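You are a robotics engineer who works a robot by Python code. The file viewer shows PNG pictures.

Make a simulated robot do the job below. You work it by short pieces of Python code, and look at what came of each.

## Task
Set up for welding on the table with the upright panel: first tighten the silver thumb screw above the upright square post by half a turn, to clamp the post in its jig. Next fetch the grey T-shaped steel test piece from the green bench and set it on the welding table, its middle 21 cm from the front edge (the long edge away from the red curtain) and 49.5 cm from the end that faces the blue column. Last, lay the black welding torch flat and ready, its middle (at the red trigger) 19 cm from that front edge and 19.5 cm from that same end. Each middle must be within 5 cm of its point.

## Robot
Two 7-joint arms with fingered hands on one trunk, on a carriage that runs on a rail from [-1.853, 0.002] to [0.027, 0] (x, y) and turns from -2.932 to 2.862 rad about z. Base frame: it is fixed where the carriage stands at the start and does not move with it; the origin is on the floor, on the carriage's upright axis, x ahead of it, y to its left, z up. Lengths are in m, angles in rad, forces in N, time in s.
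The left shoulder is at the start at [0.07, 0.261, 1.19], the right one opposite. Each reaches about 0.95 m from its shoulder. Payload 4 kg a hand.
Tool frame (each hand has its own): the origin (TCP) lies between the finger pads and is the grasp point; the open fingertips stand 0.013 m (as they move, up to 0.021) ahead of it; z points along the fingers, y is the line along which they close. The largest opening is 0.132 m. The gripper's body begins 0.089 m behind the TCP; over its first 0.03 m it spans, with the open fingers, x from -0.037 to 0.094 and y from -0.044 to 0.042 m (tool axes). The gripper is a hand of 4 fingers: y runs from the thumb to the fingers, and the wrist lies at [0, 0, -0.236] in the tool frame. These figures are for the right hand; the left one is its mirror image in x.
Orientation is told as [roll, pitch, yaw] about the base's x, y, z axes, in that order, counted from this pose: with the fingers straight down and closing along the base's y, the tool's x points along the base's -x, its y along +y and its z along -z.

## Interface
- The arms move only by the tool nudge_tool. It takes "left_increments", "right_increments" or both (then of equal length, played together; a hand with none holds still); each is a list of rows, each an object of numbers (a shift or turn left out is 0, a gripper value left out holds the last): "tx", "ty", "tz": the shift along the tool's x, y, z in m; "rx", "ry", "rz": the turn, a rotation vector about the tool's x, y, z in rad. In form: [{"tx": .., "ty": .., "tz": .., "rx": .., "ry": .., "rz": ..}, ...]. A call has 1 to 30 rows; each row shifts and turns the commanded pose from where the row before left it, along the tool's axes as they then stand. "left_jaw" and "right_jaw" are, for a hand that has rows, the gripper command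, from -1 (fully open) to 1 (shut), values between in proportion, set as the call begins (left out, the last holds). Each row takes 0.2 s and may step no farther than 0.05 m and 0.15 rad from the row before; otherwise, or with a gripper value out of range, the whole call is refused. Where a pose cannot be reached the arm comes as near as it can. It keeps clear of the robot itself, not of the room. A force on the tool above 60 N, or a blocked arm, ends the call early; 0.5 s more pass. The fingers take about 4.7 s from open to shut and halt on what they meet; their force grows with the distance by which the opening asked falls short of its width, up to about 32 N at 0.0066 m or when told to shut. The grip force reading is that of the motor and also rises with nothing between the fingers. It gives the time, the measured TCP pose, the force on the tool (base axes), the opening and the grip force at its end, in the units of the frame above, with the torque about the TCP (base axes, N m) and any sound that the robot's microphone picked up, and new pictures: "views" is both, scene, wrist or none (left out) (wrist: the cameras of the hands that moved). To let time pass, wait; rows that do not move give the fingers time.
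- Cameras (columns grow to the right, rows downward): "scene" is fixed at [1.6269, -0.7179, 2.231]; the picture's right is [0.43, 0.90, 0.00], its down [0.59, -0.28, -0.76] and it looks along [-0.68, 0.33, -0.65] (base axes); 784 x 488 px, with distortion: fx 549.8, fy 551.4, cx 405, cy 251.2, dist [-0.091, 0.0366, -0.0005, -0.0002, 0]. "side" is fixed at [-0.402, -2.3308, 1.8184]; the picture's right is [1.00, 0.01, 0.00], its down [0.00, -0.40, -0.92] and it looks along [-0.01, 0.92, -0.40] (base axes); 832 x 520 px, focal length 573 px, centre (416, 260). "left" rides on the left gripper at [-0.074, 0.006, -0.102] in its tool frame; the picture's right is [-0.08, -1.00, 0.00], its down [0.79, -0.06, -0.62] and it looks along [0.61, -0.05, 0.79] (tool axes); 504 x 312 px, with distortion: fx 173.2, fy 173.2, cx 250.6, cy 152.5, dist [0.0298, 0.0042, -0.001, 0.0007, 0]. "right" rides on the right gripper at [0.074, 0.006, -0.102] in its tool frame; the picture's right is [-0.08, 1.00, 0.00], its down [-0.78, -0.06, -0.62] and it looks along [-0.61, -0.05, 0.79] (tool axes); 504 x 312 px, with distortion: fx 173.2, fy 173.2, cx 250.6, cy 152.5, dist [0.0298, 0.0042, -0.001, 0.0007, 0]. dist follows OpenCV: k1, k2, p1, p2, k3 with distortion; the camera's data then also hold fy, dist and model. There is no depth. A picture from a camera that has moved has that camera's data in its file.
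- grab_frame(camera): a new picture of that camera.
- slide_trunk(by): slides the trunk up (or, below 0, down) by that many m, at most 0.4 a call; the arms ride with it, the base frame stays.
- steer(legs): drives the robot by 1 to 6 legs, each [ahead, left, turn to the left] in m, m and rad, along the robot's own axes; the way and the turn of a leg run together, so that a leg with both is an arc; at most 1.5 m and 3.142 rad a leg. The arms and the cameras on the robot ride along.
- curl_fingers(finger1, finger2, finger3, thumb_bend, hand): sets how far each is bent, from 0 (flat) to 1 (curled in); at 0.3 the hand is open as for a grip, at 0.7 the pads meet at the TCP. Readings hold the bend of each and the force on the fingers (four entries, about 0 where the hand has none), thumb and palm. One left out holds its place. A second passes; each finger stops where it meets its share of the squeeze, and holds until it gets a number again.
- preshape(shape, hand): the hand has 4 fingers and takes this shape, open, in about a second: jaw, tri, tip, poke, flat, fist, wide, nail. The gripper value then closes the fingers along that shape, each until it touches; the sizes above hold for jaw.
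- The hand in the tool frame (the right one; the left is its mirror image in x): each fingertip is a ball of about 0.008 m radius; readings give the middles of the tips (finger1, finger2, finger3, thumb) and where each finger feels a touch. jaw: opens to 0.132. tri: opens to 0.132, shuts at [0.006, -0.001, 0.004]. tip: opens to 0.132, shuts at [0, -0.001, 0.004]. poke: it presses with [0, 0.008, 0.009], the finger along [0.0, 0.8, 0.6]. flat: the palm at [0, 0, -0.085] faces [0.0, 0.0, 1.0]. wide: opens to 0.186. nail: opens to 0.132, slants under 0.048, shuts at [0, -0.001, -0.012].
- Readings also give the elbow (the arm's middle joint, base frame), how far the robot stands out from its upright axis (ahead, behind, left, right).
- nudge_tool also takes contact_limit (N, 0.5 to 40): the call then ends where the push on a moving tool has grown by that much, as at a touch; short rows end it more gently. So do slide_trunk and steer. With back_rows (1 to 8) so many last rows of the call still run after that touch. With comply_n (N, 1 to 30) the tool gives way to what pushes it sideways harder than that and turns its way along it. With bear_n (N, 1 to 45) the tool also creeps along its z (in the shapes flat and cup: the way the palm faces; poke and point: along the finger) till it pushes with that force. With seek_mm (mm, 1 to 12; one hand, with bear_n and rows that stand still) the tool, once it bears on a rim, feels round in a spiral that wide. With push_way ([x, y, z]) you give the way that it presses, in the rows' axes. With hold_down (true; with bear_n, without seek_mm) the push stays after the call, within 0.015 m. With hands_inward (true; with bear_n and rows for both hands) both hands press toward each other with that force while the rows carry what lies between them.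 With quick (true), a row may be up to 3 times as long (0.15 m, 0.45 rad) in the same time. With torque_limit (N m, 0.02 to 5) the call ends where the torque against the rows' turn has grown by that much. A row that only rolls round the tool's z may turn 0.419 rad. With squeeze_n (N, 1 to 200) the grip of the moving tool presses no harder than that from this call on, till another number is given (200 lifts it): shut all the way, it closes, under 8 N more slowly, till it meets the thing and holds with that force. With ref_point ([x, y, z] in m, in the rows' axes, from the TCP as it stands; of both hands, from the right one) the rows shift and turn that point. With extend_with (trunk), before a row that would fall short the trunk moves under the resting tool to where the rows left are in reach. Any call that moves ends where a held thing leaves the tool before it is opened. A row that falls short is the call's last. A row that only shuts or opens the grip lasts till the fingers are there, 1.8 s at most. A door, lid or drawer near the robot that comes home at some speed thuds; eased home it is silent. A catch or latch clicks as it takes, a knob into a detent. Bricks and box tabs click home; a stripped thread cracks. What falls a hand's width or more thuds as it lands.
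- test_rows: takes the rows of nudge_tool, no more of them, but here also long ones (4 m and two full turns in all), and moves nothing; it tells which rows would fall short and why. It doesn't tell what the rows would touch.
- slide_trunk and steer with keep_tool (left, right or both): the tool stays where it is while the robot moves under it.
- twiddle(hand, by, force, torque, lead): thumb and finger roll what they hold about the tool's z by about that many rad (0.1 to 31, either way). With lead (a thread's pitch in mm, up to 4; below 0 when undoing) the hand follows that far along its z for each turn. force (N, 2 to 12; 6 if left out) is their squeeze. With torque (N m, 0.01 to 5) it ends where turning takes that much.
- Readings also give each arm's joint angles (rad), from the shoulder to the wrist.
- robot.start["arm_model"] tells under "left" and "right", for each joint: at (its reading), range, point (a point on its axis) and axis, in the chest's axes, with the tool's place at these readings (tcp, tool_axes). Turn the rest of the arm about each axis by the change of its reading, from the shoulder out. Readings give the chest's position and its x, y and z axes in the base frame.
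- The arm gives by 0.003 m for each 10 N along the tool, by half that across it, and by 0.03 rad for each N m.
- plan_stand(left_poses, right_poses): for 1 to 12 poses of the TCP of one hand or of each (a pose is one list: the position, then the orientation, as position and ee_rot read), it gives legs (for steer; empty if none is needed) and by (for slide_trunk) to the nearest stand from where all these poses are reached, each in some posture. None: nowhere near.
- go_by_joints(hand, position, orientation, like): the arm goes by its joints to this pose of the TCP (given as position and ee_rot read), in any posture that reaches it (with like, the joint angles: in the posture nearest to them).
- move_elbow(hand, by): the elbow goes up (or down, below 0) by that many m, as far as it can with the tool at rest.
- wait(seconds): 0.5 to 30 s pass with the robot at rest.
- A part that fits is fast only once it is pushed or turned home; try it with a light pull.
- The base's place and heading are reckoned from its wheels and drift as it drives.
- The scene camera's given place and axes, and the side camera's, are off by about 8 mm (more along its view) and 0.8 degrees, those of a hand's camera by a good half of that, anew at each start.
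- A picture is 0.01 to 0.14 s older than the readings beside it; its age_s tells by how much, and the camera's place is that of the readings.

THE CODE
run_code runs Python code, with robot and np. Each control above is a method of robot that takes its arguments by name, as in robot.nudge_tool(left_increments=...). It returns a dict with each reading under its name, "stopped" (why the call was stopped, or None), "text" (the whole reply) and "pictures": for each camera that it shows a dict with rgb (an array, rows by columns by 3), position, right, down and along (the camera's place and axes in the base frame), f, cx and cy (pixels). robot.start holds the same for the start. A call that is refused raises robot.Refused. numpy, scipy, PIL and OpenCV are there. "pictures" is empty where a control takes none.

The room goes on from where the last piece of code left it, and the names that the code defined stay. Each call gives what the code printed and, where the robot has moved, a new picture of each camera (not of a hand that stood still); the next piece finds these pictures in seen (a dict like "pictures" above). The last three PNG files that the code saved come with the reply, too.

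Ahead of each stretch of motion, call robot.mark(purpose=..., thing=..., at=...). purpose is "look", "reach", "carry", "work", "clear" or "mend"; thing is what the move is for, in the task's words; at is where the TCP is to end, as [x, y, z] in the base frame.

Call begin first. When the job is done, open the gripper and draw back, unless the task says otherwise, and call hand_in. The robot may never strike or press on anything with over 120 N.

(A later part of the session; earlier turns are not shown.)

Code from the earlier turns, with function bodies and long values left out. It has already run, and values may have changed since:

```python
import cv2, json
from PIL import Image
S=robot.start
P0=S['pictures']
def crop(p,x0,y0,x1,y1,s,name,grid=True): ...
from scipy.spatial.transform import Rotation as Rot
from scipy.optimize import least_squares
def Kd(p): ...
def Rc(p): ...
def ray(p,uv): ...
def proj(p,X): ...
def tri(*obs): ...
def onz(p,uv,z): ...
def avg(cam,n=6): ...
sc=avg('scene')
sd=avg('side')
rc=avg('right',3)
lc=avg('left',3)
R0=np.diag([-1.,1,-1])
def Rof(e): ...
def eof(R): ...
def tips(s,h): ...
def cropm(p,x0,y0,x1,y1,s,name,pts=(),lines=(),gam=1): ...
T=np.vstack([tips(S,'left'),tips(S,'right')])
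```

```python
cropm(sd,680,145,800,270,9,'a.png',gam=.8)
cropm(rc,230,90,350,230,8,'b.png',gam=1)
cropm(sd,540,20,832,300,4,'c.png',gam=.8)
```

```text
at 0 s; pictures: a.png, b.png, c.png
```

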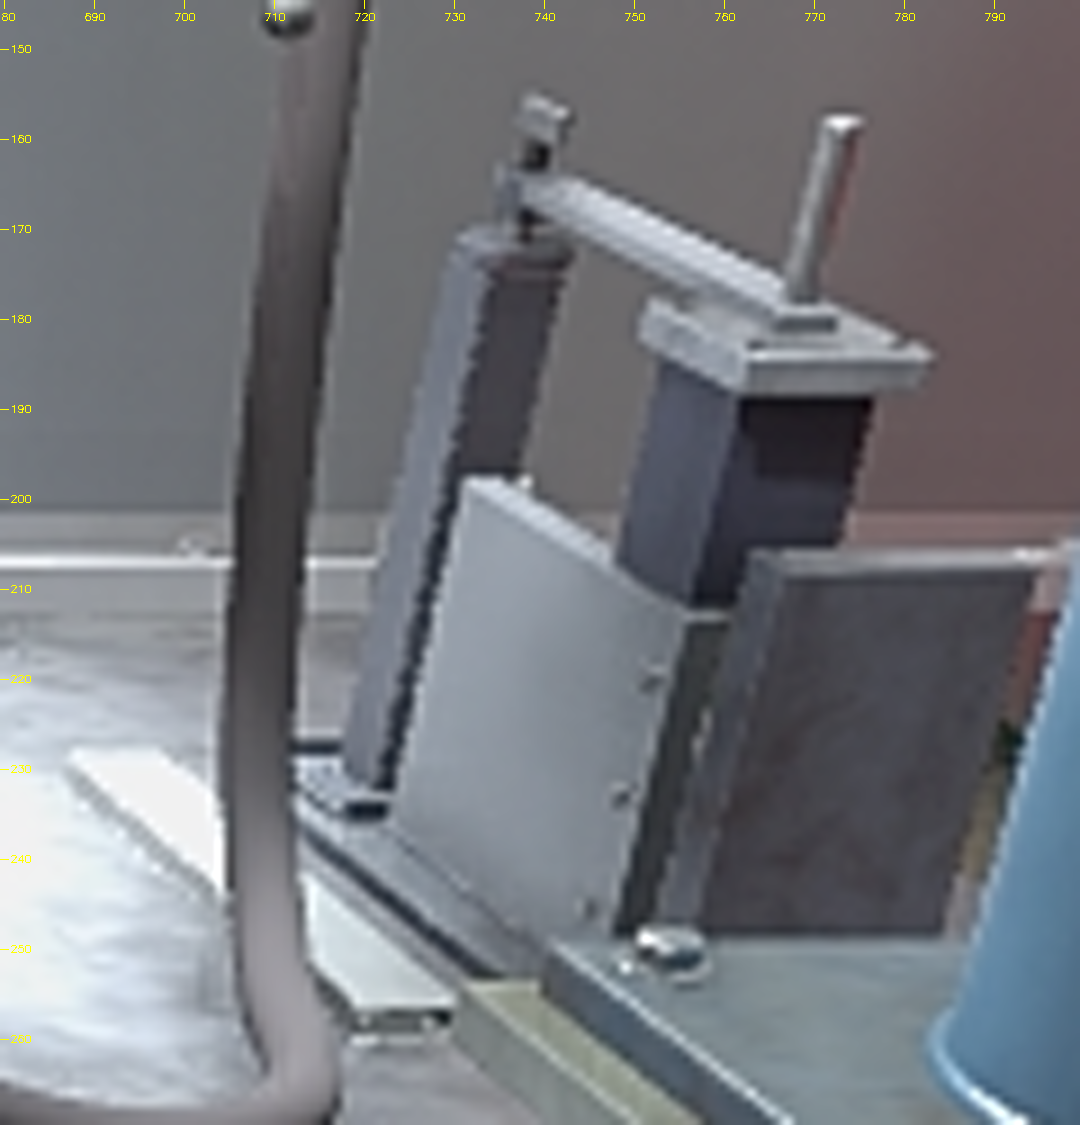

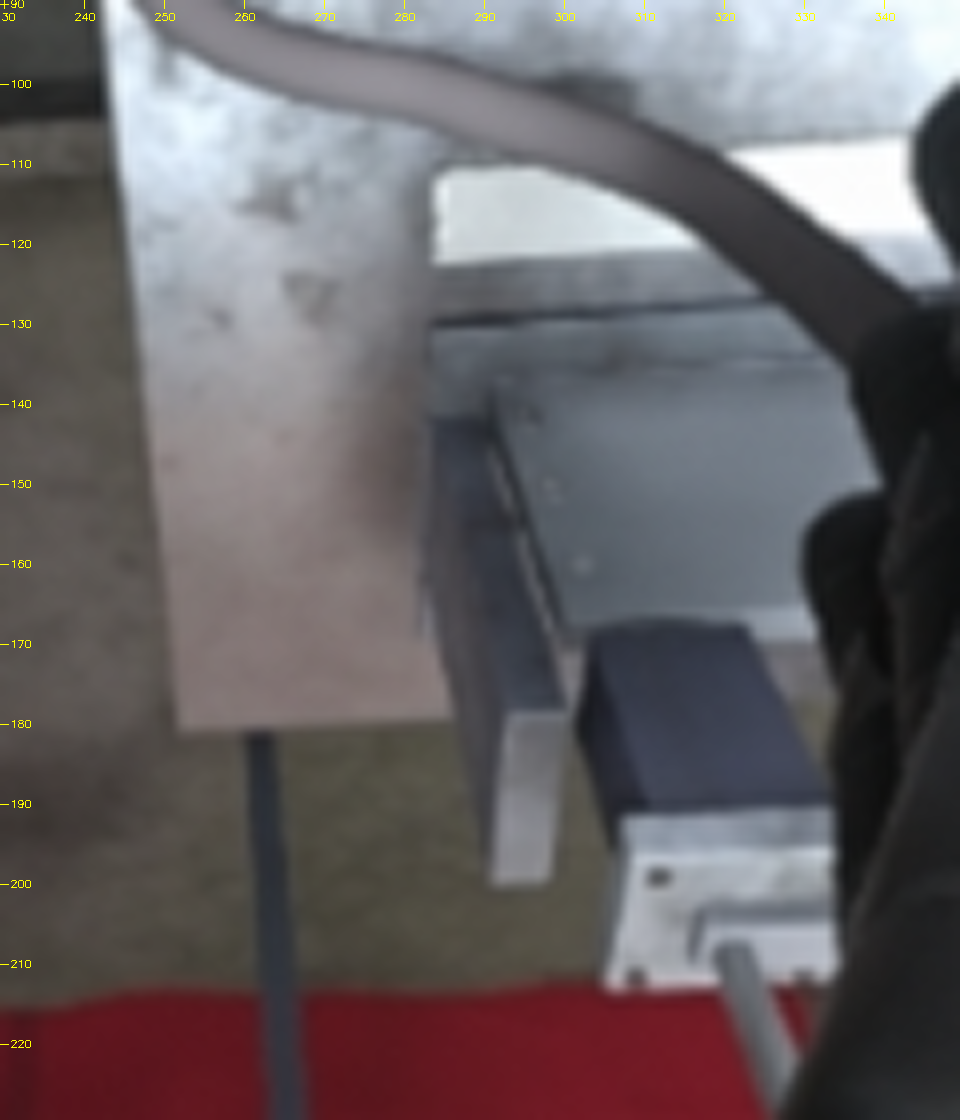

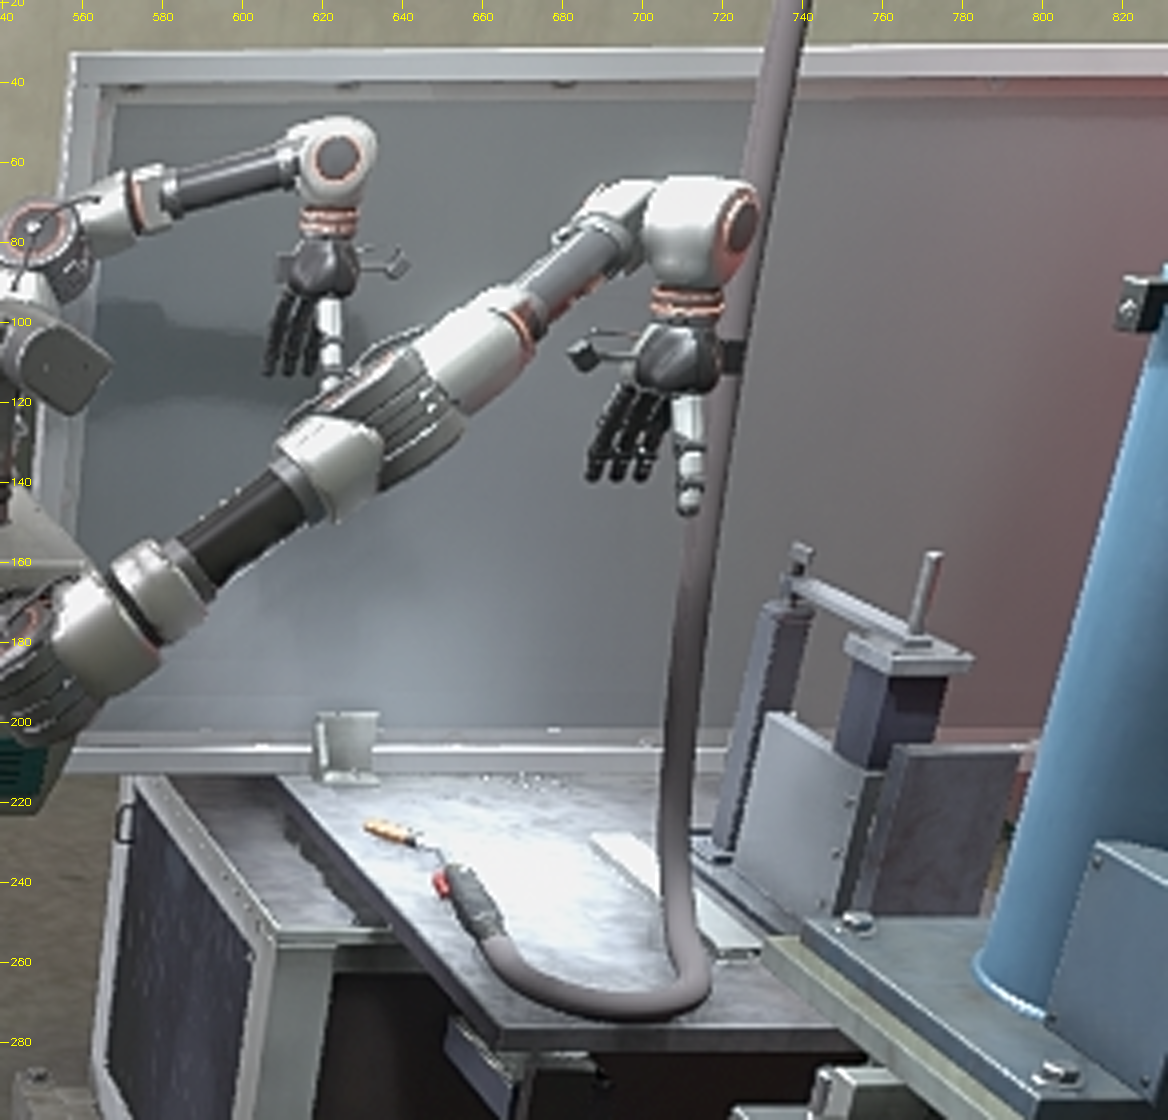

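```python
def adj(p,d):
    q=dict(p);R=Rc(p)
    q['position']=np.array(p['position'])+R@d[3:]
    R=R@Rot.from_rotvec(d[:3]).as_matrix()
    q['right'],q['down'],q['along']=R.T
    return q
views={'sc':('scene',sc),'sd':('side',sd),'r0':('right',rc),'l0':('left',lc)}
known=[('sc',T[1],(554.3,144.7)),('sc',T[2],(549.7,141.7)),('sc',T[3],(515.2,154.7)),('sc',T[4],(452,217)),('sc',T[5],(456.5,222)),('sc',T[6],(461,226.5)),('sc',T[7],(405.4,236.8)),
('sd',T[0],(616.7,112)),('sd',T[1],(611.7,112)),('sd',T[2],(606.7,112)),('sd',T[4],(687.8,138)),('sd',T[5],(693.7,138)),('sd',T[6],(699.6,138)),('sd',T[7],(711.4,146))]
feat={
'corner':{'sc':(407.7,352.3),'sd':(664.7,276.3),'r0':(235,20)},
'tip':{'sc':(548,301.5),'sd':(631,226),'r0':(433,12.5)},
'trig':{'sc':(502.7,323.3),'sd':(649.7,240.5),'r0':(351.3,31.5)},
'nut':{'sc':(518.5,326),'r0':(362.3,42.5)},
'screw':{'sc':(638.7,315.8),'sd':(740.3,156.2)},
'rod':{'sc':(575,335.7),'sd':(773.2,158)},
'h1':{'sc':(550.7,356.5),'r0':(311.7,199),'sd':(763.7,182.8)},
'h2':{'sc':(567,375.3),'r0':(309,211.7),'sd':(780,182.8)},
'h3':{'sc':(587.6,365.6),'r0':(330,211.8)},
'p1':{'sc':(537.7,390),'r0':(292.7,178.5),'sd':(766.7,208.3)},
'p2':{'sc':(565.5,425.3),'r0':(290.8,200),'sd':(794.7,207.8)},
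'p3':{'sc':(574,420.7),'r0':(298.3,200)},
'base':{'sc':(513.3,421.5),'r0':(283.3,130.5)},
'Ta':{'sc':(141.5,161.2),'sd':(170.7,386.8)},
'Tb':{'sc':(131.3,176.5),'sd':(207,399.3)},
'Tc':{'sc':(127.7,184.3),'sd':(200,418.5)},
'can':{'sc':(162.2,155.3),'sd':(261.5,326.5)},
'bench':{'sc':(267,208.5),'sd':(387,319.5)},
'brush':{'sc':(245,160),'sd':(270.5,316)},
'tanktop':{'sc':(492,305),'sd':(608,254)},
}
camn=['scene','side','right','left']
def BA():
    global D,F
    names=list(feat)
    X0=[tri(*[(views[v][1],uv) for v,uv in feat[n].items()])[0] for n in names]
    def res(x,show=False):
        d={c:x[6*i:6*i+6] for i,c in enumerate(camn)}
        V={v:adj(p,d[c]) for v,(c,p) in views.items()}
        r=[]
        for c in camn:
            k=1 if c in('scene','side') else .55
            r+=list(d[c]/(k*np.array([.01,.01,.01,.006,.006,.012])))
        for v,X,uv in known:
            e=proj(V[v],X)-uv; r+=list(e/(.6 if views[v][0] in('scene','side') else 2))
            if show: print(v,e.round(1),end='; ')
        for i,n in enumerate(names):
            X=x[24+3*i:27+3*i]
            es=[proj(V[v],X)-uv for v,uv in feat[n].items()]
            for e in es: r+=list(e/.6)
            if show: print('\n',n,X.round(4),np.round(es,1).tolist(),end='')
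        return np.array(r)
    o=least_squares(res,np.r_[np.zeros(24),np.ravel(X0)],loss='soft_l1',x_scale=.01)
    res(o.x,True)
    D={c:o.x[6*i:6*i+6] for i,c in enumerate(camn)}
    F={n:o.x[24+3*i:27+3*i] for i,n in enumerate(names)}
    print('\n',{c:D[c].round(4) for c in D})
BA()
SC,SD,RC=adj(sc,D['scene']),adj(sd,D['side']),adj(rc,D['right'])
zt=F['corner'][2]
print('front edge',onz(SC,(590,280),zt),onz(SD,(608.3,213.5),zt),onz(RC,(395,0),zt))
print('end edge',onz(SC,(492,487),zt),onz(SD,(748,276.3),zt),onz(RC,(251.7,180.8),zt))
print('back edge',onz(SC,(742,424),zt),onz(SC,(637,487),zt))
```

```text
sc [-0.1 -0.1]; sc [-0.1 -0.4]; sc [0.2 0. ]; sc [0.1 0. ]; sc [ 0.  -0.2]; sc [-0.3  0.2]; sc [0.6 0.3]; sd [-0.1 -0.2]; sd [-0.  0.]; sd [-0.1  0. ]; sd [-0.2  0.1]; sd [ 0. -0.]; sd [ 0.3 -0. ]; sd [0.1 0.2]; 
 corner [ 0.5887 -0.1981  0.7935] [[-0.2, -0.7], [0.5, 0.7], [0.3, 0.0]]
 tip [0.6252 0.349  0.8145] [[0.2, 0.0], [-0.1, -0.4], [-0.2, -0.1]]
 trig [0.6432 0.1401 0.8196] [[0.1, 0.1], [0.2, -0.1], [-0.1, -0.2]]
 nut [0.6752 0.1833 0.8166] [[-0.1, 0.1], [0.1, 0.0]]
 screw [1.0361 0.2542 1.1831] [[0.0, -0.2], [0.1, 0.3]]
 rod [1.0431 0.022  1.2328] [[-0.0, 0.0], [-0.0, -0.0]]
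 h1 [ 1.012  -0.0054  1.1348] [[-0.1, 0.1], [0.1, 0.1], [-0.1, 0.0]]
 h2 [ 1.0776 -0.0053  1.1348] [[-0.0, 0.2], [-0.0, 0.3], [-0.5, -0.0]]
 h3 [1.0781 0.0588 1.1366] [[-0.0, 0.0], [0.1, 0.0]]
 p1 [ 1.0296 -0.0393  1.035 ] [[-0.2, 0.2], [0.3, 0.2], [-0.2, -0.1]]
 p2 [ 1.1466 -0.0394  1.0364] [[0.0, -0.1], [-0.0, -0.1], [0.2, 0.1]]
 p3 [ 1.1467 -0.0127  1.0378] [[0.2, -0.1], [-0.4, -0.1]]
 base [ 0.9731 -0.0404  0.8075] [[-0.1, 0.0], [0.1, 0.0]]
 Ta [-1.1845 -0.8814  0.7465] [[-0.0, 0.1], [-0.0, -0.0]]
 Tb [-1.0496 -0.9443  0.7477] [[-0.0, 0.1], [-0.0, -0.1]]
 Tc [-1.0671 -0.9748  0.7008] [[0.0, -0.1], [0.0, 0.0]]
 can [-0.915  -0.7675  0.8941] [[-0.0, 0.0], [-0.0, -0.0]]
 bench [-0.5455 -0.3804  0.6968] [[0.1, -0.5], [0.2, 0.3]]
 brush [-1.0031 -0.3752  0.7111] [[-0.0, 0.0], [-0.0, -0.0]]
 tanktop [0.4821 0.2117 0.724 ] [[-0.1, 0.5], [-0.3, -0.6]]
 {'scene': array([ 0.0028,  0.0065,  0.0062,  0.0013,  0.0029, -0.0036]), 'side': array([-0.0095, -0.0057,  0.0056,  0.0021,  0.0049, -0.0013]), 'right': array([-0.0023,  0.0024, -0.    ,  0.0017,  0.0011, -0.0037]), 'left': array([ 0., -0.,  0., -0., -0.,  0.])}
front edge [0.5902 0.5798 0.7935] [0.5878 0.5925 0.7935] [0.5875 0.2494 0.7935]
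end edge [ 1.1106 -0.2006  0.7935] [ 0.9284 -0.1925  0.7935] [ 1.2924 -0.2001  0.7935]
back edge [1.2951 0.581  0.7935] [1.2934 0.1534 0.7935]
at 0 s; pictures: none, as the robot has not moved
```

```python
print('pole top',tri((SC,(272,27)),(SD,(398,91))))
print('pole bend',tri((SC,(172,74)),(SD,(355,162))))
print('pole collar',tri((SC,(184,126)),(SD,(357,232))))
print('panel low corner',tri((SC,(537,222)),(SD,(548,204))))
for uv in [(557,33),(548,206),(700,31)]:
    o,v=ray(SD,uv);print('panel',o+v*(0.6-o[1])/v[1])
def closest(p1,uv,p2,poly):
    best=None
    for a,b in zip(poly[:-1],poly[1:]):
        for t in np.linspace(0,1,40):
            X,e=tri((p1,uv),(p2,np.array(a)*(1-t)+np.array(b)*t))
            n=np.linalg.norm(e)
            if best is None or n<best[0]: best=(round(n,1),X)
    return best
hs=[(582,0),(575,80),(565,150),(552,230),(543,275),(534,320),(526,352),(512,372),(490,385),(462,389),(436,382),(425,367),(433,350),(457,341)]
for uv in [(740,0),(731,50),(722,108),(713,165),(708,220),(710,250),(713,263),(700,270),(680,268),(665,258)]:
    print('hose',uv,closest(SD,uv,SC,hs))
print('col top',[onz(SC,(190,245),z) for z in (1.3,1.4,1.5,1.6)],'col base',[onz(SC,(245,420),z) for z in (.8,.9,1.0)])
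print('col bolt',tri((SC,(281,354)),(SD,(754,250))))
print('hose top bench',tri((SC,(240,150)),(SD,(376,250))))
s=F['screw']
for pitch in [0,-.2,-.3,-.4,-.5,-.7]:
    for h in ['left','right']:
        r=robot.plan_stand(**{h+'_poses':[[s[0],s[1],s[2]-.005,0,pitch,0.25]]})
        print(pitch,h,r['text'][:300])
```

```text
pole top (array([-0.4912, -0.2414,  1.5415]), [[-0.1, -0.6], [0.2, 0.6]])
pole bend (array([-0.6082, -0.6359,  1.3879]), [[-0.0, -0.1], [0.1, 0.2]])
pole collar (array([-0.6118, -0.6433,  1.1634]), [[0.0, -0.5], [0.3, 0.6]])
panel low corner (array([0.2571, 0.565 , 0.8526]), [[0.2, -1.2], [0.4, 0.8]])
panel [0.23229824 0.6        1.69690287]
panel [0.26324625 0.6        0.83431624]
panel [0.90606588 0.6        1.70101019]
hose (740, 0) (np.float64(0.0), array([0.8038, 0.0772, 1.83  ]))
hose (731, 50) (np.float64(0.4), array([0.8126, 0.0858, 1.6497]))
hose (722, 108) (np.float64(0.1), array([0.8242, 0.0878, 1.4259]))
hose (713, 165) (np.float64(0.2), array([0.8343, 0.0849, 1.1875]))
hose (708, 220) (np.float64(0.0), array([0.8527, 0.0674, 0.945 ]))
hose (710, 250) (np.float64(0.0), array([ 0.8449, -0.0166,  0.8367]))
hose (713, 263) (np.float64(0.0), array([ 0.8145, -0.1184,  0.8203]))
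hose (700, 270) (np.float64(0.0), array([ 0.7903, -0.073 ,  0.7668]))
hose (680, 268) (np.float64(0.0), array([0.7717, 0.0684, 0.7116]))
hose (665, 258) (np.float64(0.0), array([0.7394, 0.1657, 0.7191]))
col top [array([ 0.3806, -0.7451,  1.3   ]), array([ 0.5149, -0.7422,  1.4   ]), array([ 0.6493, -0.7394,  1.5   ]), array([ 0.7836, -0.7366,  1.6   ])] col base [array([ 0.615 , -0.7517,  0.8   ]), array([ 0.686 , -0.7494,  0.9   ]), array([ 0.7571, -0.7471,  1.    ])]
col bolt (array([ 0.6658, -0.61  ,  1.0883]), [[-0.2, 0.7], [-0.4, -0.4]])
hose top bench (array([-0.5719, -0.443 ,  1.0168]), [[0.0, -0.6], [0.3, 0.6]])
0 left legs: None
by: None
0 right legs: None
by: None
-0.2 left legs: None
by: None
-0.2 right legs: None
by: None
-0.3 left legs: None
by: None
-0.3 right legs: None
by: None
-0.4 left legs: [[0.0245, 0.0, 0.0], [0.0, 0.0, -1.047]]
by: 0.2
-0.4 right legs: [[0.0245, 0.0, 0.0], [0.0, 0.0, 1.571]]
by: 0.2
-0.5 left legs: [[0.0245, 0.0, 0.0], [0.0, 0.0, -1.047]]
by: 0.2
-0.5 right legs: [[0.0245, 0.0, 0.0], [0.0, 0.0, 1.571]]
by: 0.2
-0.7 left legs: [[0.0245, 0.0, 0.0], [0.0, 0.0, -1.047]]
by: 0.1
-0.7 right legs: [[0.0245, 0.0, 0.0], [0.0, 0.0, 1.571]]
by: 0.1
at 0 s; pictures: scene, side
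```

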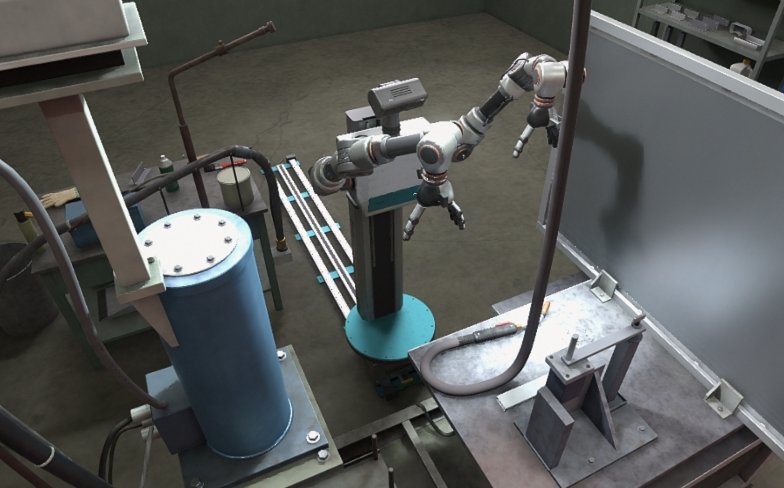

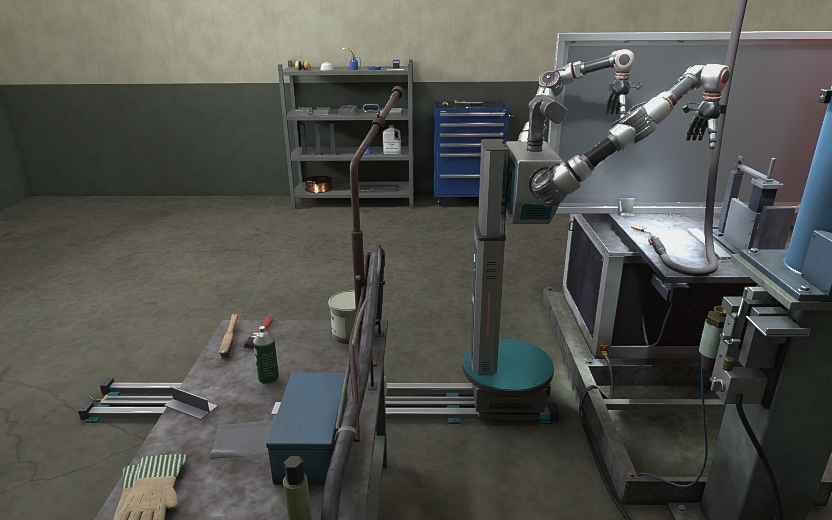

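```python
AM=S['arm_model']
def fk(h,q,full=False):
    m=AM[h];R=np.eye(3);t=np.zeros(3);pts=[]
    for i in range(7):
        p=np.array(m['point'][i]);a=np.array(m['axis'][i]);a=a/np.linalg.norm(a)
        pts.append(R@p+t)
        Ri=Rot.from_rotvec(a*(q[i]-m['at'][i])).as_matrix()
        t=t+R@(p-Ri@p);R=R@Ri
    P=R@np.array(m['tcp'])+t;RT=R@np.array(m['tool_axes']).T
    return (P,RT,np.array(pts)) if full else (P,RT)
def Rz(a): return Rot.from_rotvec([0,0,a]).as_matrix()
def ik(h,P,R,base,q0,w=.01):
    x,hd,z=base;B=Rz(hd);Pc=B.T@(np.array(P)-[x,0,z]);Rc_=B.T@R
    lo,hi=np.array(AM[h]['range']).T;q0=np.clip(q0,lo+1e-4,hi-1e-4)
    def f(q):
        p,r=fk(h,q);return np.r_[(p-Pc)*3,Rot.from_matrix(r@Rc_.T).as_rotvec(),w*(q-q0)]
    o=least_squares(f,q0,bounds=(lo,hi))
    pts=fk(h,o.x,True)[2]@B.T+[x,0,z]
    return o.x,np.linalg.norm(o.fun[:3])/3,np.linalg.norm(o.fun[3:6]),pts
for j4 in [.035,.1,.2,.3,.4,.5,.6]:
    q=np.array(AM['left']['at']);q[3]=j4;pts=fk('left',q,True)[2];print(j4,np.linalg.norm(pts[5]-pts[1]).round(4))
a=tri((SC,(633.3,318)),(SD,(742.5,156.8)));b=tri((SC,(644.3,313.3)),(SD,(738.2,155)));print(a,b)
a=onz(SC,(633.3,318),1.183);b=onz(SC,(644.3,313.3),1.183);print(a,b,np.degrees(np.arctan2(*(b-a)[[1,0]])),np.linalg.norm(b-a))
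print('bar',tri((SC,(568,364.3)),(SD,(772.5,179.5))),onz(SC,(645.5,328),1.148))
sc2=avg('scene',10)
w=lambda ang,L=.018,t=.004,z=1.183:[F['screw']*[1,1,0]+[0,0,z]+Rz(ang)@np.array([i*L,j*t,0]) for i,j in[(1,1),(1,-1),(-1,-1),(-1,1),(1,1)]]
cropm(adj(sc2,D['scene']),620,300,660,345,20,'a.png',gam=.9)
cropm(adj(sc2,D['scene']),620,300,660,345,20,'b.png',lines=[w(np.pi/2),w(np.pi/2,z=1.169)])
cropm(SD,725,145,755,180,24,'c.png',lines=[w(np.pi/2),w(np.pi/2,z=1.169)])
```

```text
0.035 0.7062
0.1 0.7061
0.2 0.7044
0.3 0.7011
0.4 0.6959
0.5 0.6891
0.6 0.6805
(array([1.0359, 0.2348, 1.1852]), [[0.1, -0.5], [0.2, 0.2]]) (array([1.0362, 0.2739, 1.1842]), [[0.1, -0.4], [0.1, 0.2]])
[1.0358 0.2354 1.183 ] [1.0366 0.2738 1.183 ] 88.8065105760181 0.038408332429304956
bar (array([1.0564, 0.0124, 1.144 ]), [[-0.0, 0.0], [-0.0, -0.0]]) [1.0578 0.2711 1.148 ]
at 0 s; pictures: a.png, b.png, c.png
```

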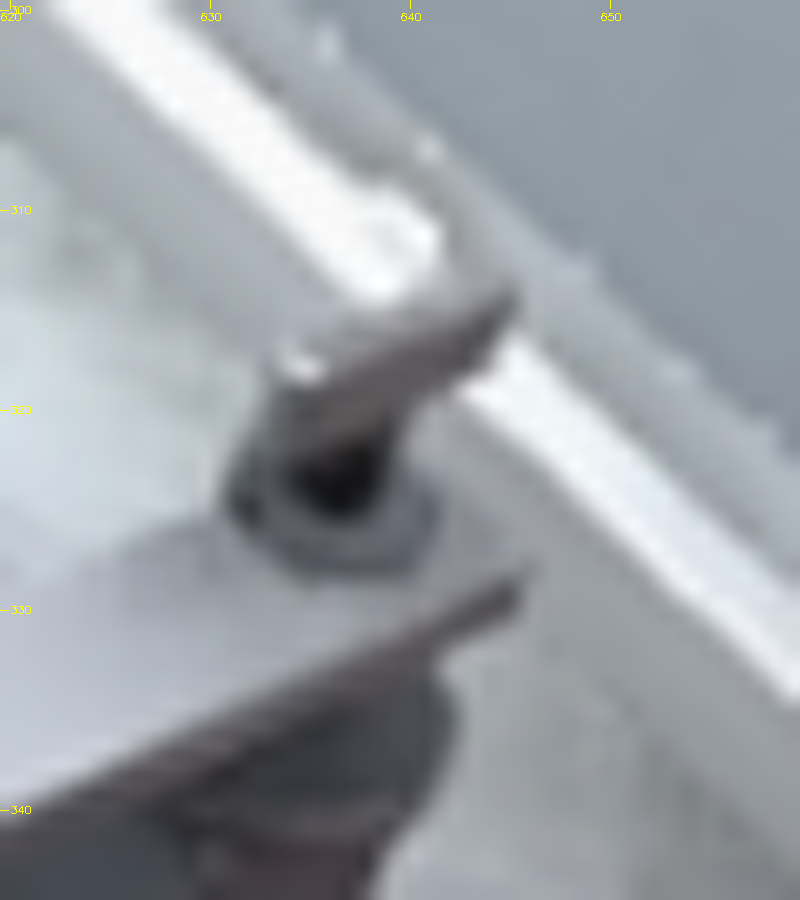

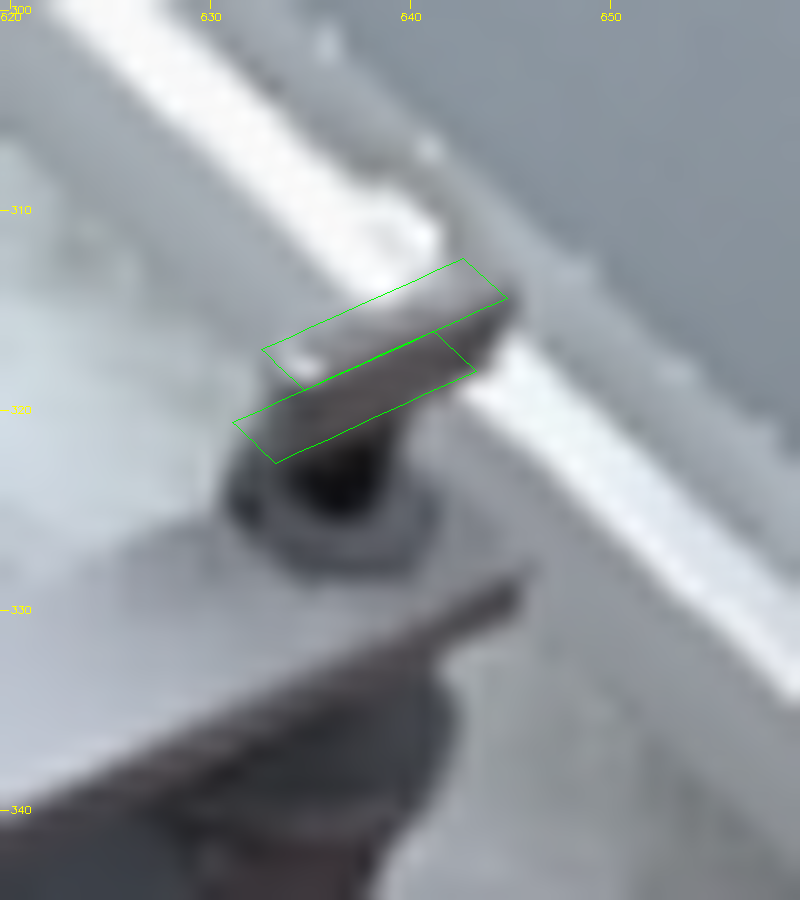

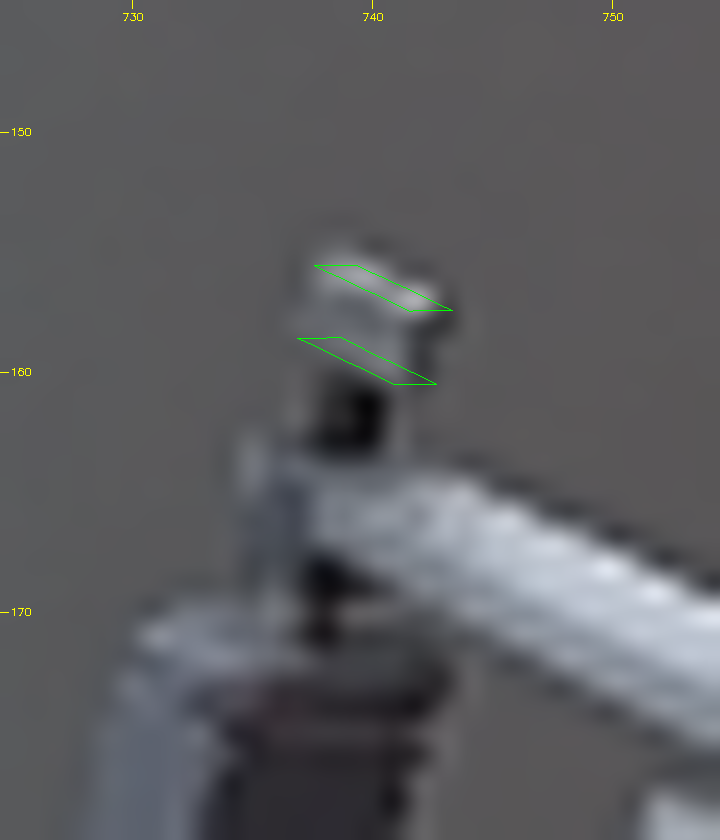

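```python
SCR=np.array([1.0365,0.2545,1.177])
def Rtilt(t,az,yaw):
    # fingers lean by t toward azimuth az; yaw about own axis
    return Rot.from_rotvec(t*np.array([np.sin(az),-np.cos(az),0])).as_matrix()@Rz(yaw)@R0
az=np.arctan2(SCR[1],SCR[0]-.027);hd=az-np.arctan2(.261,.07);print(az,hd)
# follow the planned path with the model
def follow(h,q,path):
    out=[]
    for P,R,b in path:
        q,e1,e2,pts=ik(h,P,R,b,q,w=.02);q,e1,e2,pts=ik(h,P,R,b,q,w=.005);out.append((q,e1,e2,pts))
    return out
PL=np.array(S['left_position'])
for y0 in [np.radians(89),np.radians(269)]:
    path=[(PL,R0,(0,0,1.19+.2*t)) for t in np.linspace(0,1,5)]+[(PL,R0,(.027*t,hd*t,1.39)) for t in np.linspace(0,1,8)]
    path+=[(PL+(SCR+[0,0,.05]-PL)*t,Rtilt(.33*t,az,y0*t),(.027,hd,1.39)) for t in np.linspace(0,1,15)]
    path+=[(SCR+[0,0,.004],Rtilt(.33,az,y0-np.pi*t),(.027,hd,1.39)) for t in np.linspace(0,1,5)]
    o=follow('left',np.array(S['left_joint angles']),path)
    for i in [4,8,12,16,20,24,27,28,30,32]: print(i,o[i][0].round(2),round(o[i][1],4),round(o[i][2],3),o[i][3][3].round(2),o[i][3][5].round(2))
```

```text
0.2469588585584318 -1.0618048033285428
4 [-0.41  2.37  0.54  1.78 -0.86  1.42 -1.03] 0.0 0.0 [0.21 0.51 1.63] [0.47 0.3  1.61]
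8 [ 0.76  2.08 -0.4   2.07 -1.05  1.75 -0.86] 0.0 0.0 [0.25 0.54 1.53] [0.47 0.3  1.61]
12 [ 1.42  2.57 -0.95  2.08 -1.18  2.01 -0.88] 0.1159 0.039 [0.34 0.43 1.45] [0.55 0.21 1.59]
16 [ 1.53  2.57 -1.03  1.88 -1.41  2.01 -0.82] 0.0169 0.009 [0.34 0.44 1.42] [0.59 0.28 1.57]
20 [ 1.5   2.31 -1.16  1.58 -1.61  1.8  -0.47] 0.0 0.0 [0.43 0.41 1.42] [0.71 0.27 1.53]
24 [ 1.48  1.96 -1.21  1.08 -1.77  1.59 -0.19] 0.0 0.0 [0.54 0.34 1.41] [0.86 0.25 1.49]
27 [ 1.63  1.53 -1.05  0.34 -2.14  1.42 -0.2 ] 0.0 0.0 [0.63 0.21 1.41] [0.96 0.24 1.45]
28 [ 1.39  1.56 -1.24  0.35 -1.75  1.29 -0.17] 0.0 0.0 [0.63 0.22 1.39] [0.96 0.24 1.4 ]
30 [ 1.39  1.56 -1.24  0.35 -1.75  1.29 -1.74] 0.0 0.0 [0.63 0.22 1.39] [0.96 0.24 1.4 ]
32 [ 1.05  1.73 -1.2   0.73 -1.57  1.18 -3.  ] 0.0256 0.082 [0.6  0.27 1.42] [0.93 0.21 1.4 ]
4 [-0.41  2.37  0.54  1.78 -0.86  1.42 -1.03] 0.0 0.0 [0.21 0.51 1.63] [0.47 0.3  1.61]
8 [ 0.76  2.08 -0.4   2.07 -1.05  1.75 -0.86] 0.0 0.0 [0.25 0.54 1.53] [0.47 0.3  1.61]
12 [ 1.42  2.57 -0.95  2.08 -1.18  2.01 -0.88] 0.1159 0.039 [0.34 0.43 1.45] [0.55 0.21 1.59]
16 [ 1.53  2.57 -1.03  1.88 -1.41  2.01 -0.14] 0.0169 0.009 [0.34 0.44 1.42] [0.59 0.28 1.57]
20 [ 1.48  2.32 -1.16  1.58 -1.6   1.78  1.1 ] 0.0 0.0 [0.43 0.41 1.42] [0.71 0.27 1.53]
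24 [ 1.49  1.96 -1.21  1.08 -1.78  1.59  2.28] 0.0 0.0 [0.54 0.34 1.41] [0.86 0.25 1.49]
27 [ 1.65  1.53 -1.07  0.33 -2.14  1.42  2.94] 0.0 0.0 [0.63 0.21 1.41] [0.96 0.24 1.45]
28 [ 1.41  1.56 -1.26  0.35 -1.75  1.29  2.97] 0.0 0.0 [0.63 0.22 1.39] [0.96 0.24 1.4 ]
30 [ 1.41  1.56 -1.26  0.35 -1.74  1.29  1.4 ] 0.0 0.0 [0.63 0.22 1.39] [0.96 0.24 1.4 ]
32 [ 1.41  1.56 -1.26  0.35 -1.74  1.29 -0.17] 0.0 0.0 [0.63 0.22 1.39] [0.96 0.24 1.4 ]
at 0 s; pictures: none, as the robot has not moved
```

```python
from scipy.interpolate import PchipInterpolator
st=S
def pose(h): return np.array(st[h+'_position']),Rof(st[h+'_ee_rot'])
def rows_from(h,poses,start=None):
    P,R=start or pose(h);out=[]
    for P2,R2 in poses:
        t=R.T@(P2-P);r=Rot.from_matrix(R.T@R2).as_rotvec()
        out.append(dict(zip(['tx','ty','tz','rx','ry','rz'],map(float,np.r_[t,r]))));P,R=P2,R2
    return out
def sample(fn,vl=.04,va=.14,n=None,ease=True):
    us=np.linspace(0,1,400);ps=[fn(u) for u in us]
    d=[max(np.linalg.norm(b[0]-a[0])/vl,Rot.from_matrix(a[1].T@b[1]).magnitude()/va)+1e-9 for a,b in zip(ps[:-1],ps[1:])]
    c=np.r_[0,np.cumsum(d)]
    n=n or int(np.ceil(c[-1]+(1 if ease else 0)))
    w=np.ones(n)
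    if ease and n>2: w[0]=w[-1]=.5
    return [fn(np.interp(x,c,us)) for x in np.cumsum(w)/w.sum()*c[-1]]
def curve(h,pts,R2=None,r0=0,r1=1,start=None):
    P,R=start or pose(h);R2=R if R2 is None else R2
    W=np.vstack([P]+[np.array(p,float) for p in pts]);c=np.r_[0,np.cumsum(np.linalg.norm(np.diff(W,axis=0),axis=1)+1e-6)];c/=c[-1]
    f=PchipInterpolator(c,W);rv=Rot.from_matrix(R.T@R2).as_rotvec()
    return lambda u:(f(u),R@Rot.from_rotvec(rv*np.clip((u-r0)/(r1-r0),0,1)).as_matrix())
def show(r,h=('left','right')):
    global st
    st=r
    print('stopped:',r['stopped'],'t',r['time'],'base',r['robot x, y, heading'],'chest',r['chest position'])
    for a in ([h] if isinstance(h,str) else h):
        print(a,{k[len(a)+1:]:np.round(v,4).tolist() if not isinstance(v,str) else v for k,v in r.items() if k.startswith(a+'_')})
    ex={k:v for k,v in r.items() if k not in S and not k.startswith(('left_','right_'))}
    if ex: print(ex)
    return r
Y0=np.radians(262);TL=.33
c=curve('left',[[.75,.30,1.27]])
ps=sample(lambda u:(c(u)[0],Rtilt(TL*u,az,2.7*u)))
rows1=rows_from('left',ps);print(len(rows1))
print(robot.test_rows(left_increments=rows1)['text'])
```

```text
21
left hand would fall short: row 13, 14, 15, 16, 17, 18, 19, 20, 21 (row 13: joint 2 at its end (1 is at the shoulder); short by 0.012 m and 0.105 rad; another posture of the arm reaches the last pose; with extend_with the robot looks for a place from which the rows are in reach)
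left fingertips at the last pose, as now bent (base frame): [[0.703, 0.243, 1.245], [0.723, 0.232, 1.251], [0.743, 0.222, 1.256], [0.782, 0.366, 1.282]]
at 0 s; pictures: scene, side
```

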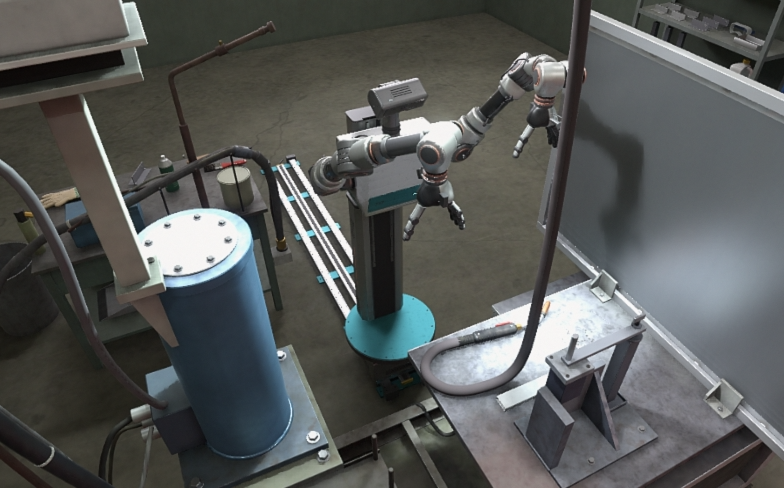

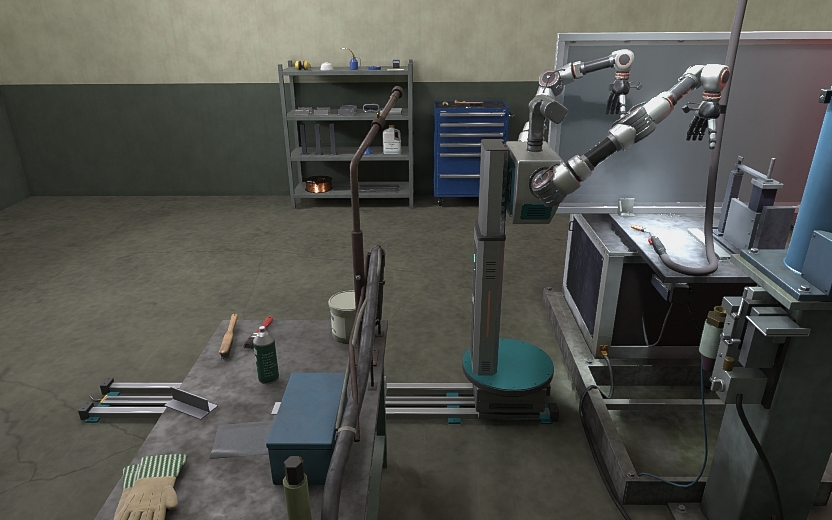

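```python
print('panel corner',tri((SC,(537,224)),(lc,(176.5,109))))
print([onz(lc,uv,z) for uv,z in[((176.5,109),.81)]])
o,v=ray(lc,(157,0));print([ (o+v*(x-o[0])/v[0]).round(3) for x in(.55,.58,.6)])
for mid in [(.68,.31,1.27),(.66,.27,1.27),(.64,.24,1.28)]:
  for order in ['up','turn']:
    mid=np.array(mid);Rm=Rtilt(TL,az,2.4)
    path=[(PL+(mid-PL)*t,Rtilt(TL*t,az,2.4*t),(0,0,1.19)) for t in np.linspace(0,1,8)]
    if order=='up': path+=[(mid,Rm,(0,0,1.19+.2*t)) for t in np.linspace(0,1,4)]+[(mid,Rm,(.027*t,hd*t,1.39)) for t in np.linspace(0,1,10)]
    else: path+=[(mid,Rm,(.027*t,hd*t,1.19)) for t in np.linspace(0,1,10)]+[(mid,Rm,(.027,hd,1.19+.2*t)) for t in np.linspace(0,1,4)]
    o=follow('left',np.array(S['left_joint angles']),path)
    worst=0
    for q,e1,e2,p in o:
        u=p[5]-p[1];u/=np.linalg.norm(u);cc=p[1]+u*((p[3]-p[1])@u);r=np.linalg.norm(p[3]-cc);worst=max(worst,cc[1]+r*np.sqrt(1-u[1]**2))
    k=np.argmax([x[3][3][1] for x in o])
    print(mid,order,'err',round(max(x[1] for x in o),3),'elbow',o[k][3][3].round(3),'worst',round(worst,3),o[-1][0].round(2))
  c=curve('left',[mid]);rr=rows_from('left',sample(lambda u:(c(u)[0],Rtilt(TL*u,az,2.4*u))))
  print(robot.test_rows(left_increments=rr)['text'][:200])
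```

```text
panel corner (array([0.2281, 0.5869, 0.8101]), [[-1.3, -0.3], [-1.2, -1.0]])
[array([0.2239, 0.5831, 0.81  ])]
[array([0.55 , 0.705, 0.478]), array([ 0.58 ,  2.167, -3.2  ]), array([ 0.6  ,  3.141, -5.652])]
[0.68 0.31 1.27] up err 0.002 elbow [0.372 0.525 1.457] worst 0.525 [-1.15  0.64  1.98  1.93 -1.91  2.01  1.08]
[0.68 0.31 1.27] turn err 0.0 elbow [0.378 0.484 1.348] worst 0.489 [ 1.76  2.57 -1.2   1.92 -1.76  1.8   1.15]
every row is in reach
left fingertips at the last pose, as now bent (base frame): [[0.619, 0.271, 1.242], [0.636, 0.255, 1.246], [0.652, 0.239, 1.25], [0.73, 0.364, 1.287]]
[0.66 0.27 1.27] up err 0.006 elbow [0.387 0.514 1.455] worst 0.515 [-1.15  0.63  1.95  2.06 -1.86  2.01  1.22]
[0.66 0.27 1.27] turn err 0.0 elbow [0.394 0.475 1.34 ] worst 0.489 [ 1.72  2.57 -1.2   2.05 -1.71  1.79  1.29]
every row is in reach
left fingertips at the last pose, as now bent (base frame): [[0.599, 0.231, 1.241], [0.615, 0.215, 1.245], [0.632, 0.2, 1.249], [0.71, 0.324, 1.287]]
[0.64 0.24 1.28] up err 0.014 elbow [0.399 0.505 1.458] worst 0.505 [-1.15  0.63  1.95  2.16 -1.8   2.01  1.33]
[0.64 0.24 1.28] turn err 0.003 elbow [0.422 0.463 1.326] worst 0.489 [ 1.63  2.57 -1.16  2.14 -1.63  1.76  1.41]
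left hand would fall short: row 18 (row 18: joint 2 at its end (1 is at the shoulder); short by 0.012 m and 0.122 rad; another posture of the arm reaches the last pose; with extend_with the robot look
at 0 s; pictures: scene, side
```

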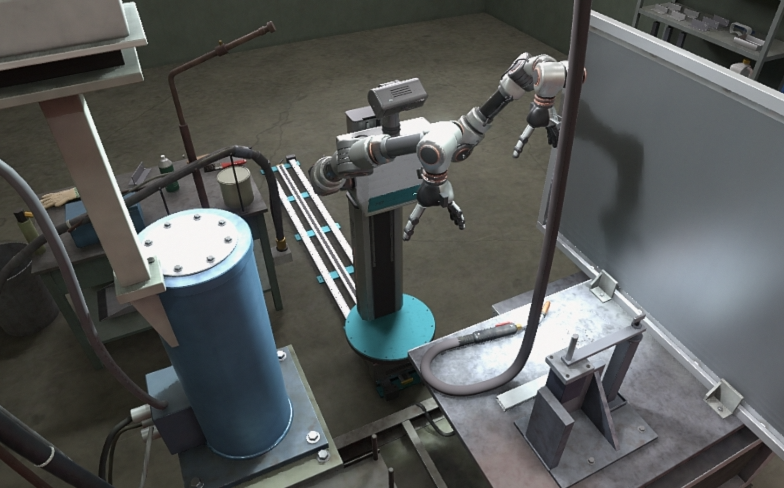

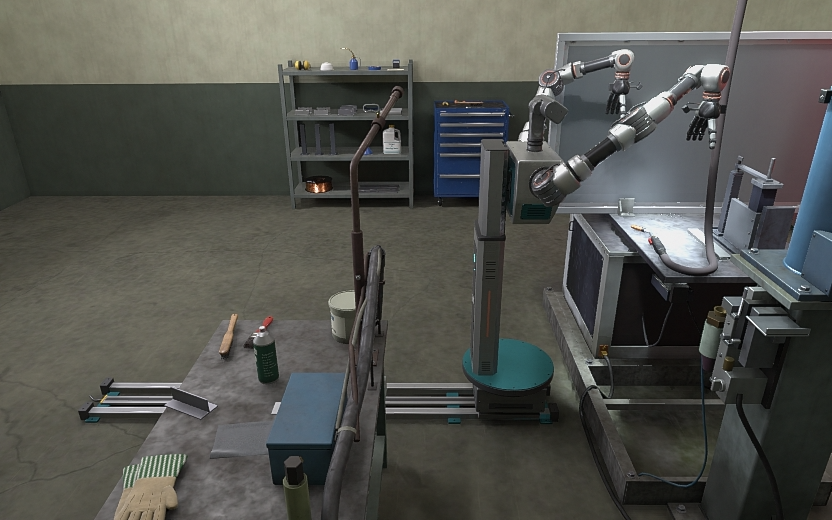

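```python
robot.mark(purpose='reach',thing='silver thumb screw',at=(SCR+[0,0,.004]).tolist())
show(robot.preshape(shape='tip',hand='left'),'left')
mid=np.array([.68,.30,1.27])
c=curve('left',[mid]);rr=rows_from('left',sample(lambda u:(c(u)[0],Rtilt(TL*u,az,2.6*u))))
t=robot.test_rows(left_increments=rr)['text'];print(t)
if t.startswith('every'):
    show(robot.nudge_tool(left_increments=rr,left_jaw=0.25),'left')
```

```text
stopped: None t 0.9 base [-0.0006, 0.0042, 0.001] chest [-0.0005, -0.0009, 1.1906]
left {'position': [0.4679, 0.3046, 1.3692], 'ee_rot': [0.0, 0.0, 0.002], 'force': [-0.6, 0.0, 0.2], 'wrist_torque': [0.04, -0.03, 0.0], 'finger_gap': 0.1322, 'grasp_force': 0.3, 'shape': 'tip', 'bend': [0.05, 0.3, 0.05, 0.25], 'finger forces': [0.1, 0.0, 0.0, 0.0, 0.0, 0.0], 'fingertips': [[-0.0226, 0.0991, -0.0087], [-0.0003, 0.0739, 0.0055], [0.0225, 0.0995, -0.0093], [0.0002, -0.0761, 0.0029]], 'joint angles': [-0.307, 2.56, 0.632, 1.29, -0.677, 1.857, -1.229], 'elbow': [0.1908, 0.4471, 1.4878]}
every row is in reach
left fingertips at the last pose, as now bent (base frame): [[0.611, 0.226, 1.251], [0.647, 0.237, 1.248], [0.649, 0.202, 1.261], [0.718, 0.363, 1.285]]
stopped: None t 5.3 base [-0.0006, 0.0042, 0.001] chest [-0.0004, -0.0008, 1.1911]
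left {'position': [0.6813, 0.3006, 1.2718], 'ee_rot': [-0.235, 0.233, 2.576], 'force': [0.0, 0.0, -0.5], 'wrist_torque': [0.0, -0.02, 0.02], 'finger_gap': 0.0491, 'grasp_force': 0.1, 'shape': 'tip', 'bend': [0.01, 0.55, 0.01, 0.55], 'finger forces': [0.0, 0.1, 0.0, 0.0, 0.0, 0.1], 'fingertips': [[-0.0231, 0.1018, -0.0123], [0.0004, 0.0327, 0.0051], [0.0232, 0.102, -0.0119], [0.0004, -0.0341, 0.0034]], 'joint angles': [-0.935, 2.56, 1.307, 1.002, -1.374, 1.67, 1.41], 'elbow': [0.339, 0.4422, 1.3793]}
{"left joints allow a turn about the tool's z of": [4.363, -1.571]}
at 5 s; pictures: scene, left, side
```

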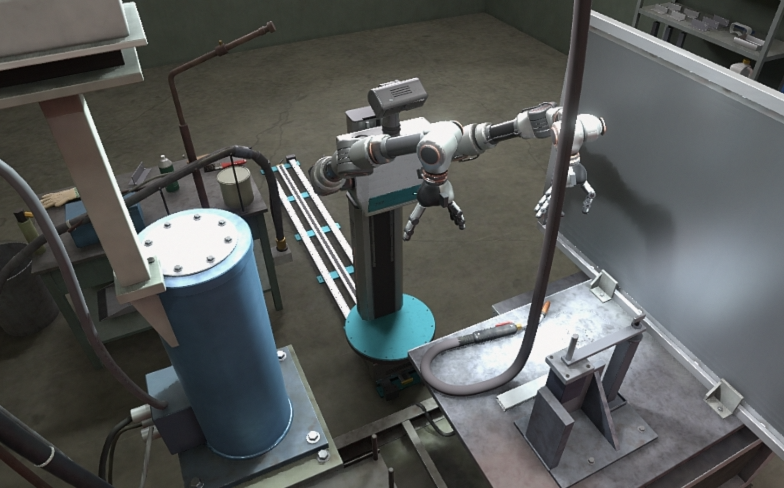

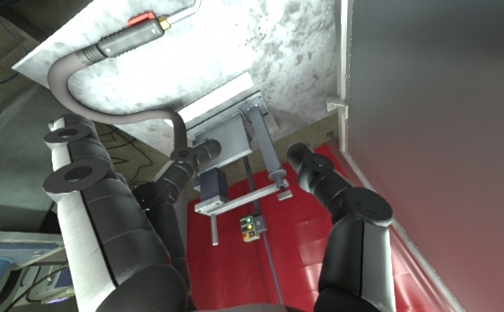

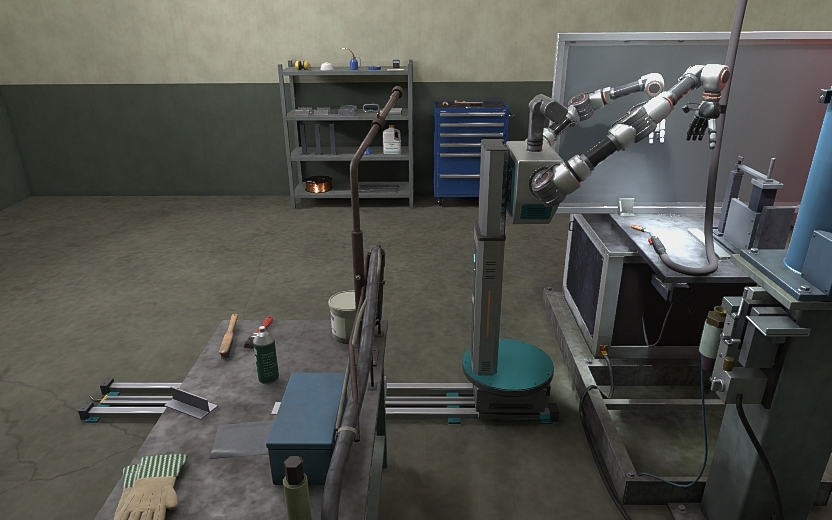

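```python
l1=avg('left',3)
cropm(l1,180,70,330,260,6,'a.png',[F[k] for k in('screw','rod','h1','p1')])
r=show(robot.steer(legs=[[0.027,0,0],[0,0,float(hd)]],keep_tool='left'))
print(r['text'][:300])
```

```text
stopped: None t 10.1 base [0.025, -0.004, -0.428] chest [0.0232, -0.0015, 1.1884]
left {'position': [0.6801, 0.2972, 1.2712], 'ee_rot': [-0.237, 0.236, 2.57], 'force': [1.6, -0.3, 0.6], 'wrist_torque': [0.01, 0.0, 0.01], 'finger_gap': 0.0491, 'grasp_force': 0.1, 'shape': 'tip', 'bend': [0.01, 0.55, 0.01, 0.55], 'finger forces': [0.0, 0.0, 0.0, 0.0, 0.1, 0.0], 'fingertips': [[-0.0231, 0.1018, -0.0123], [0.0004, 0.0327, 0.0051], [0.0232, 0.102, -0.0119], [0.0004, -0.0341, 0.0034]], 'joint angles': [-0.552, 1.901, 1.201, 1.492, -1.574, 1.976, 1.592], 'elbow': [0.4163, 0.4827, 1.3126]}
right {'position': [0.5505, -0.4153, 1.3456], 'ee_rot': [-0.001, -0.002, -0.429], 'force': [0.5, -0.6, 0.4], 'wrist_torque': [0.02, 0.0, 0.03], 'finger_gap': 0.132, 'grasp_force': 0.0, 'shape': 'jaw', 'bend': [0.3, 0.3, 0.3, 0.3], 'finger forces': [0.0, 0.0, 0.0, 0.1, 0.0, 0.0], 'fingertips': [[0.0237, 0.0744, 0.0052], [0.0001, 0.0745, 0.005], [-0.0233, 0.0735, 0.0048], [-0.0005, -0.0753, 0.0036]], 'joint angles': [2.271, 0.063, -1.82, 0.634, 2.159, -2.012, -0.953], 'elbow': [0.247, -0.3799, 1.4226]}
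{'cut short': 'leg 2'}
time: 10.1
left_position: [0.6801, 0.2972, 1.2712]
left_ee_rot: [-0.237, 0.236, 2.57]
left_force: [1.6, -0.3, 0.6]
left_wrist_torque: [0.01, 0.0, 0.01]
left_finger_gap: 0.0491
left_grasp_force: 0.1
left_shape: tip
left_bend: [0.01, 0.55, 0.01, 0.55]
left_finger forces: [0.0, 0.0, 0.0, 0.0, 0.1, 0.0]
at 10 s; pictures: scene, right, side, a.png
```

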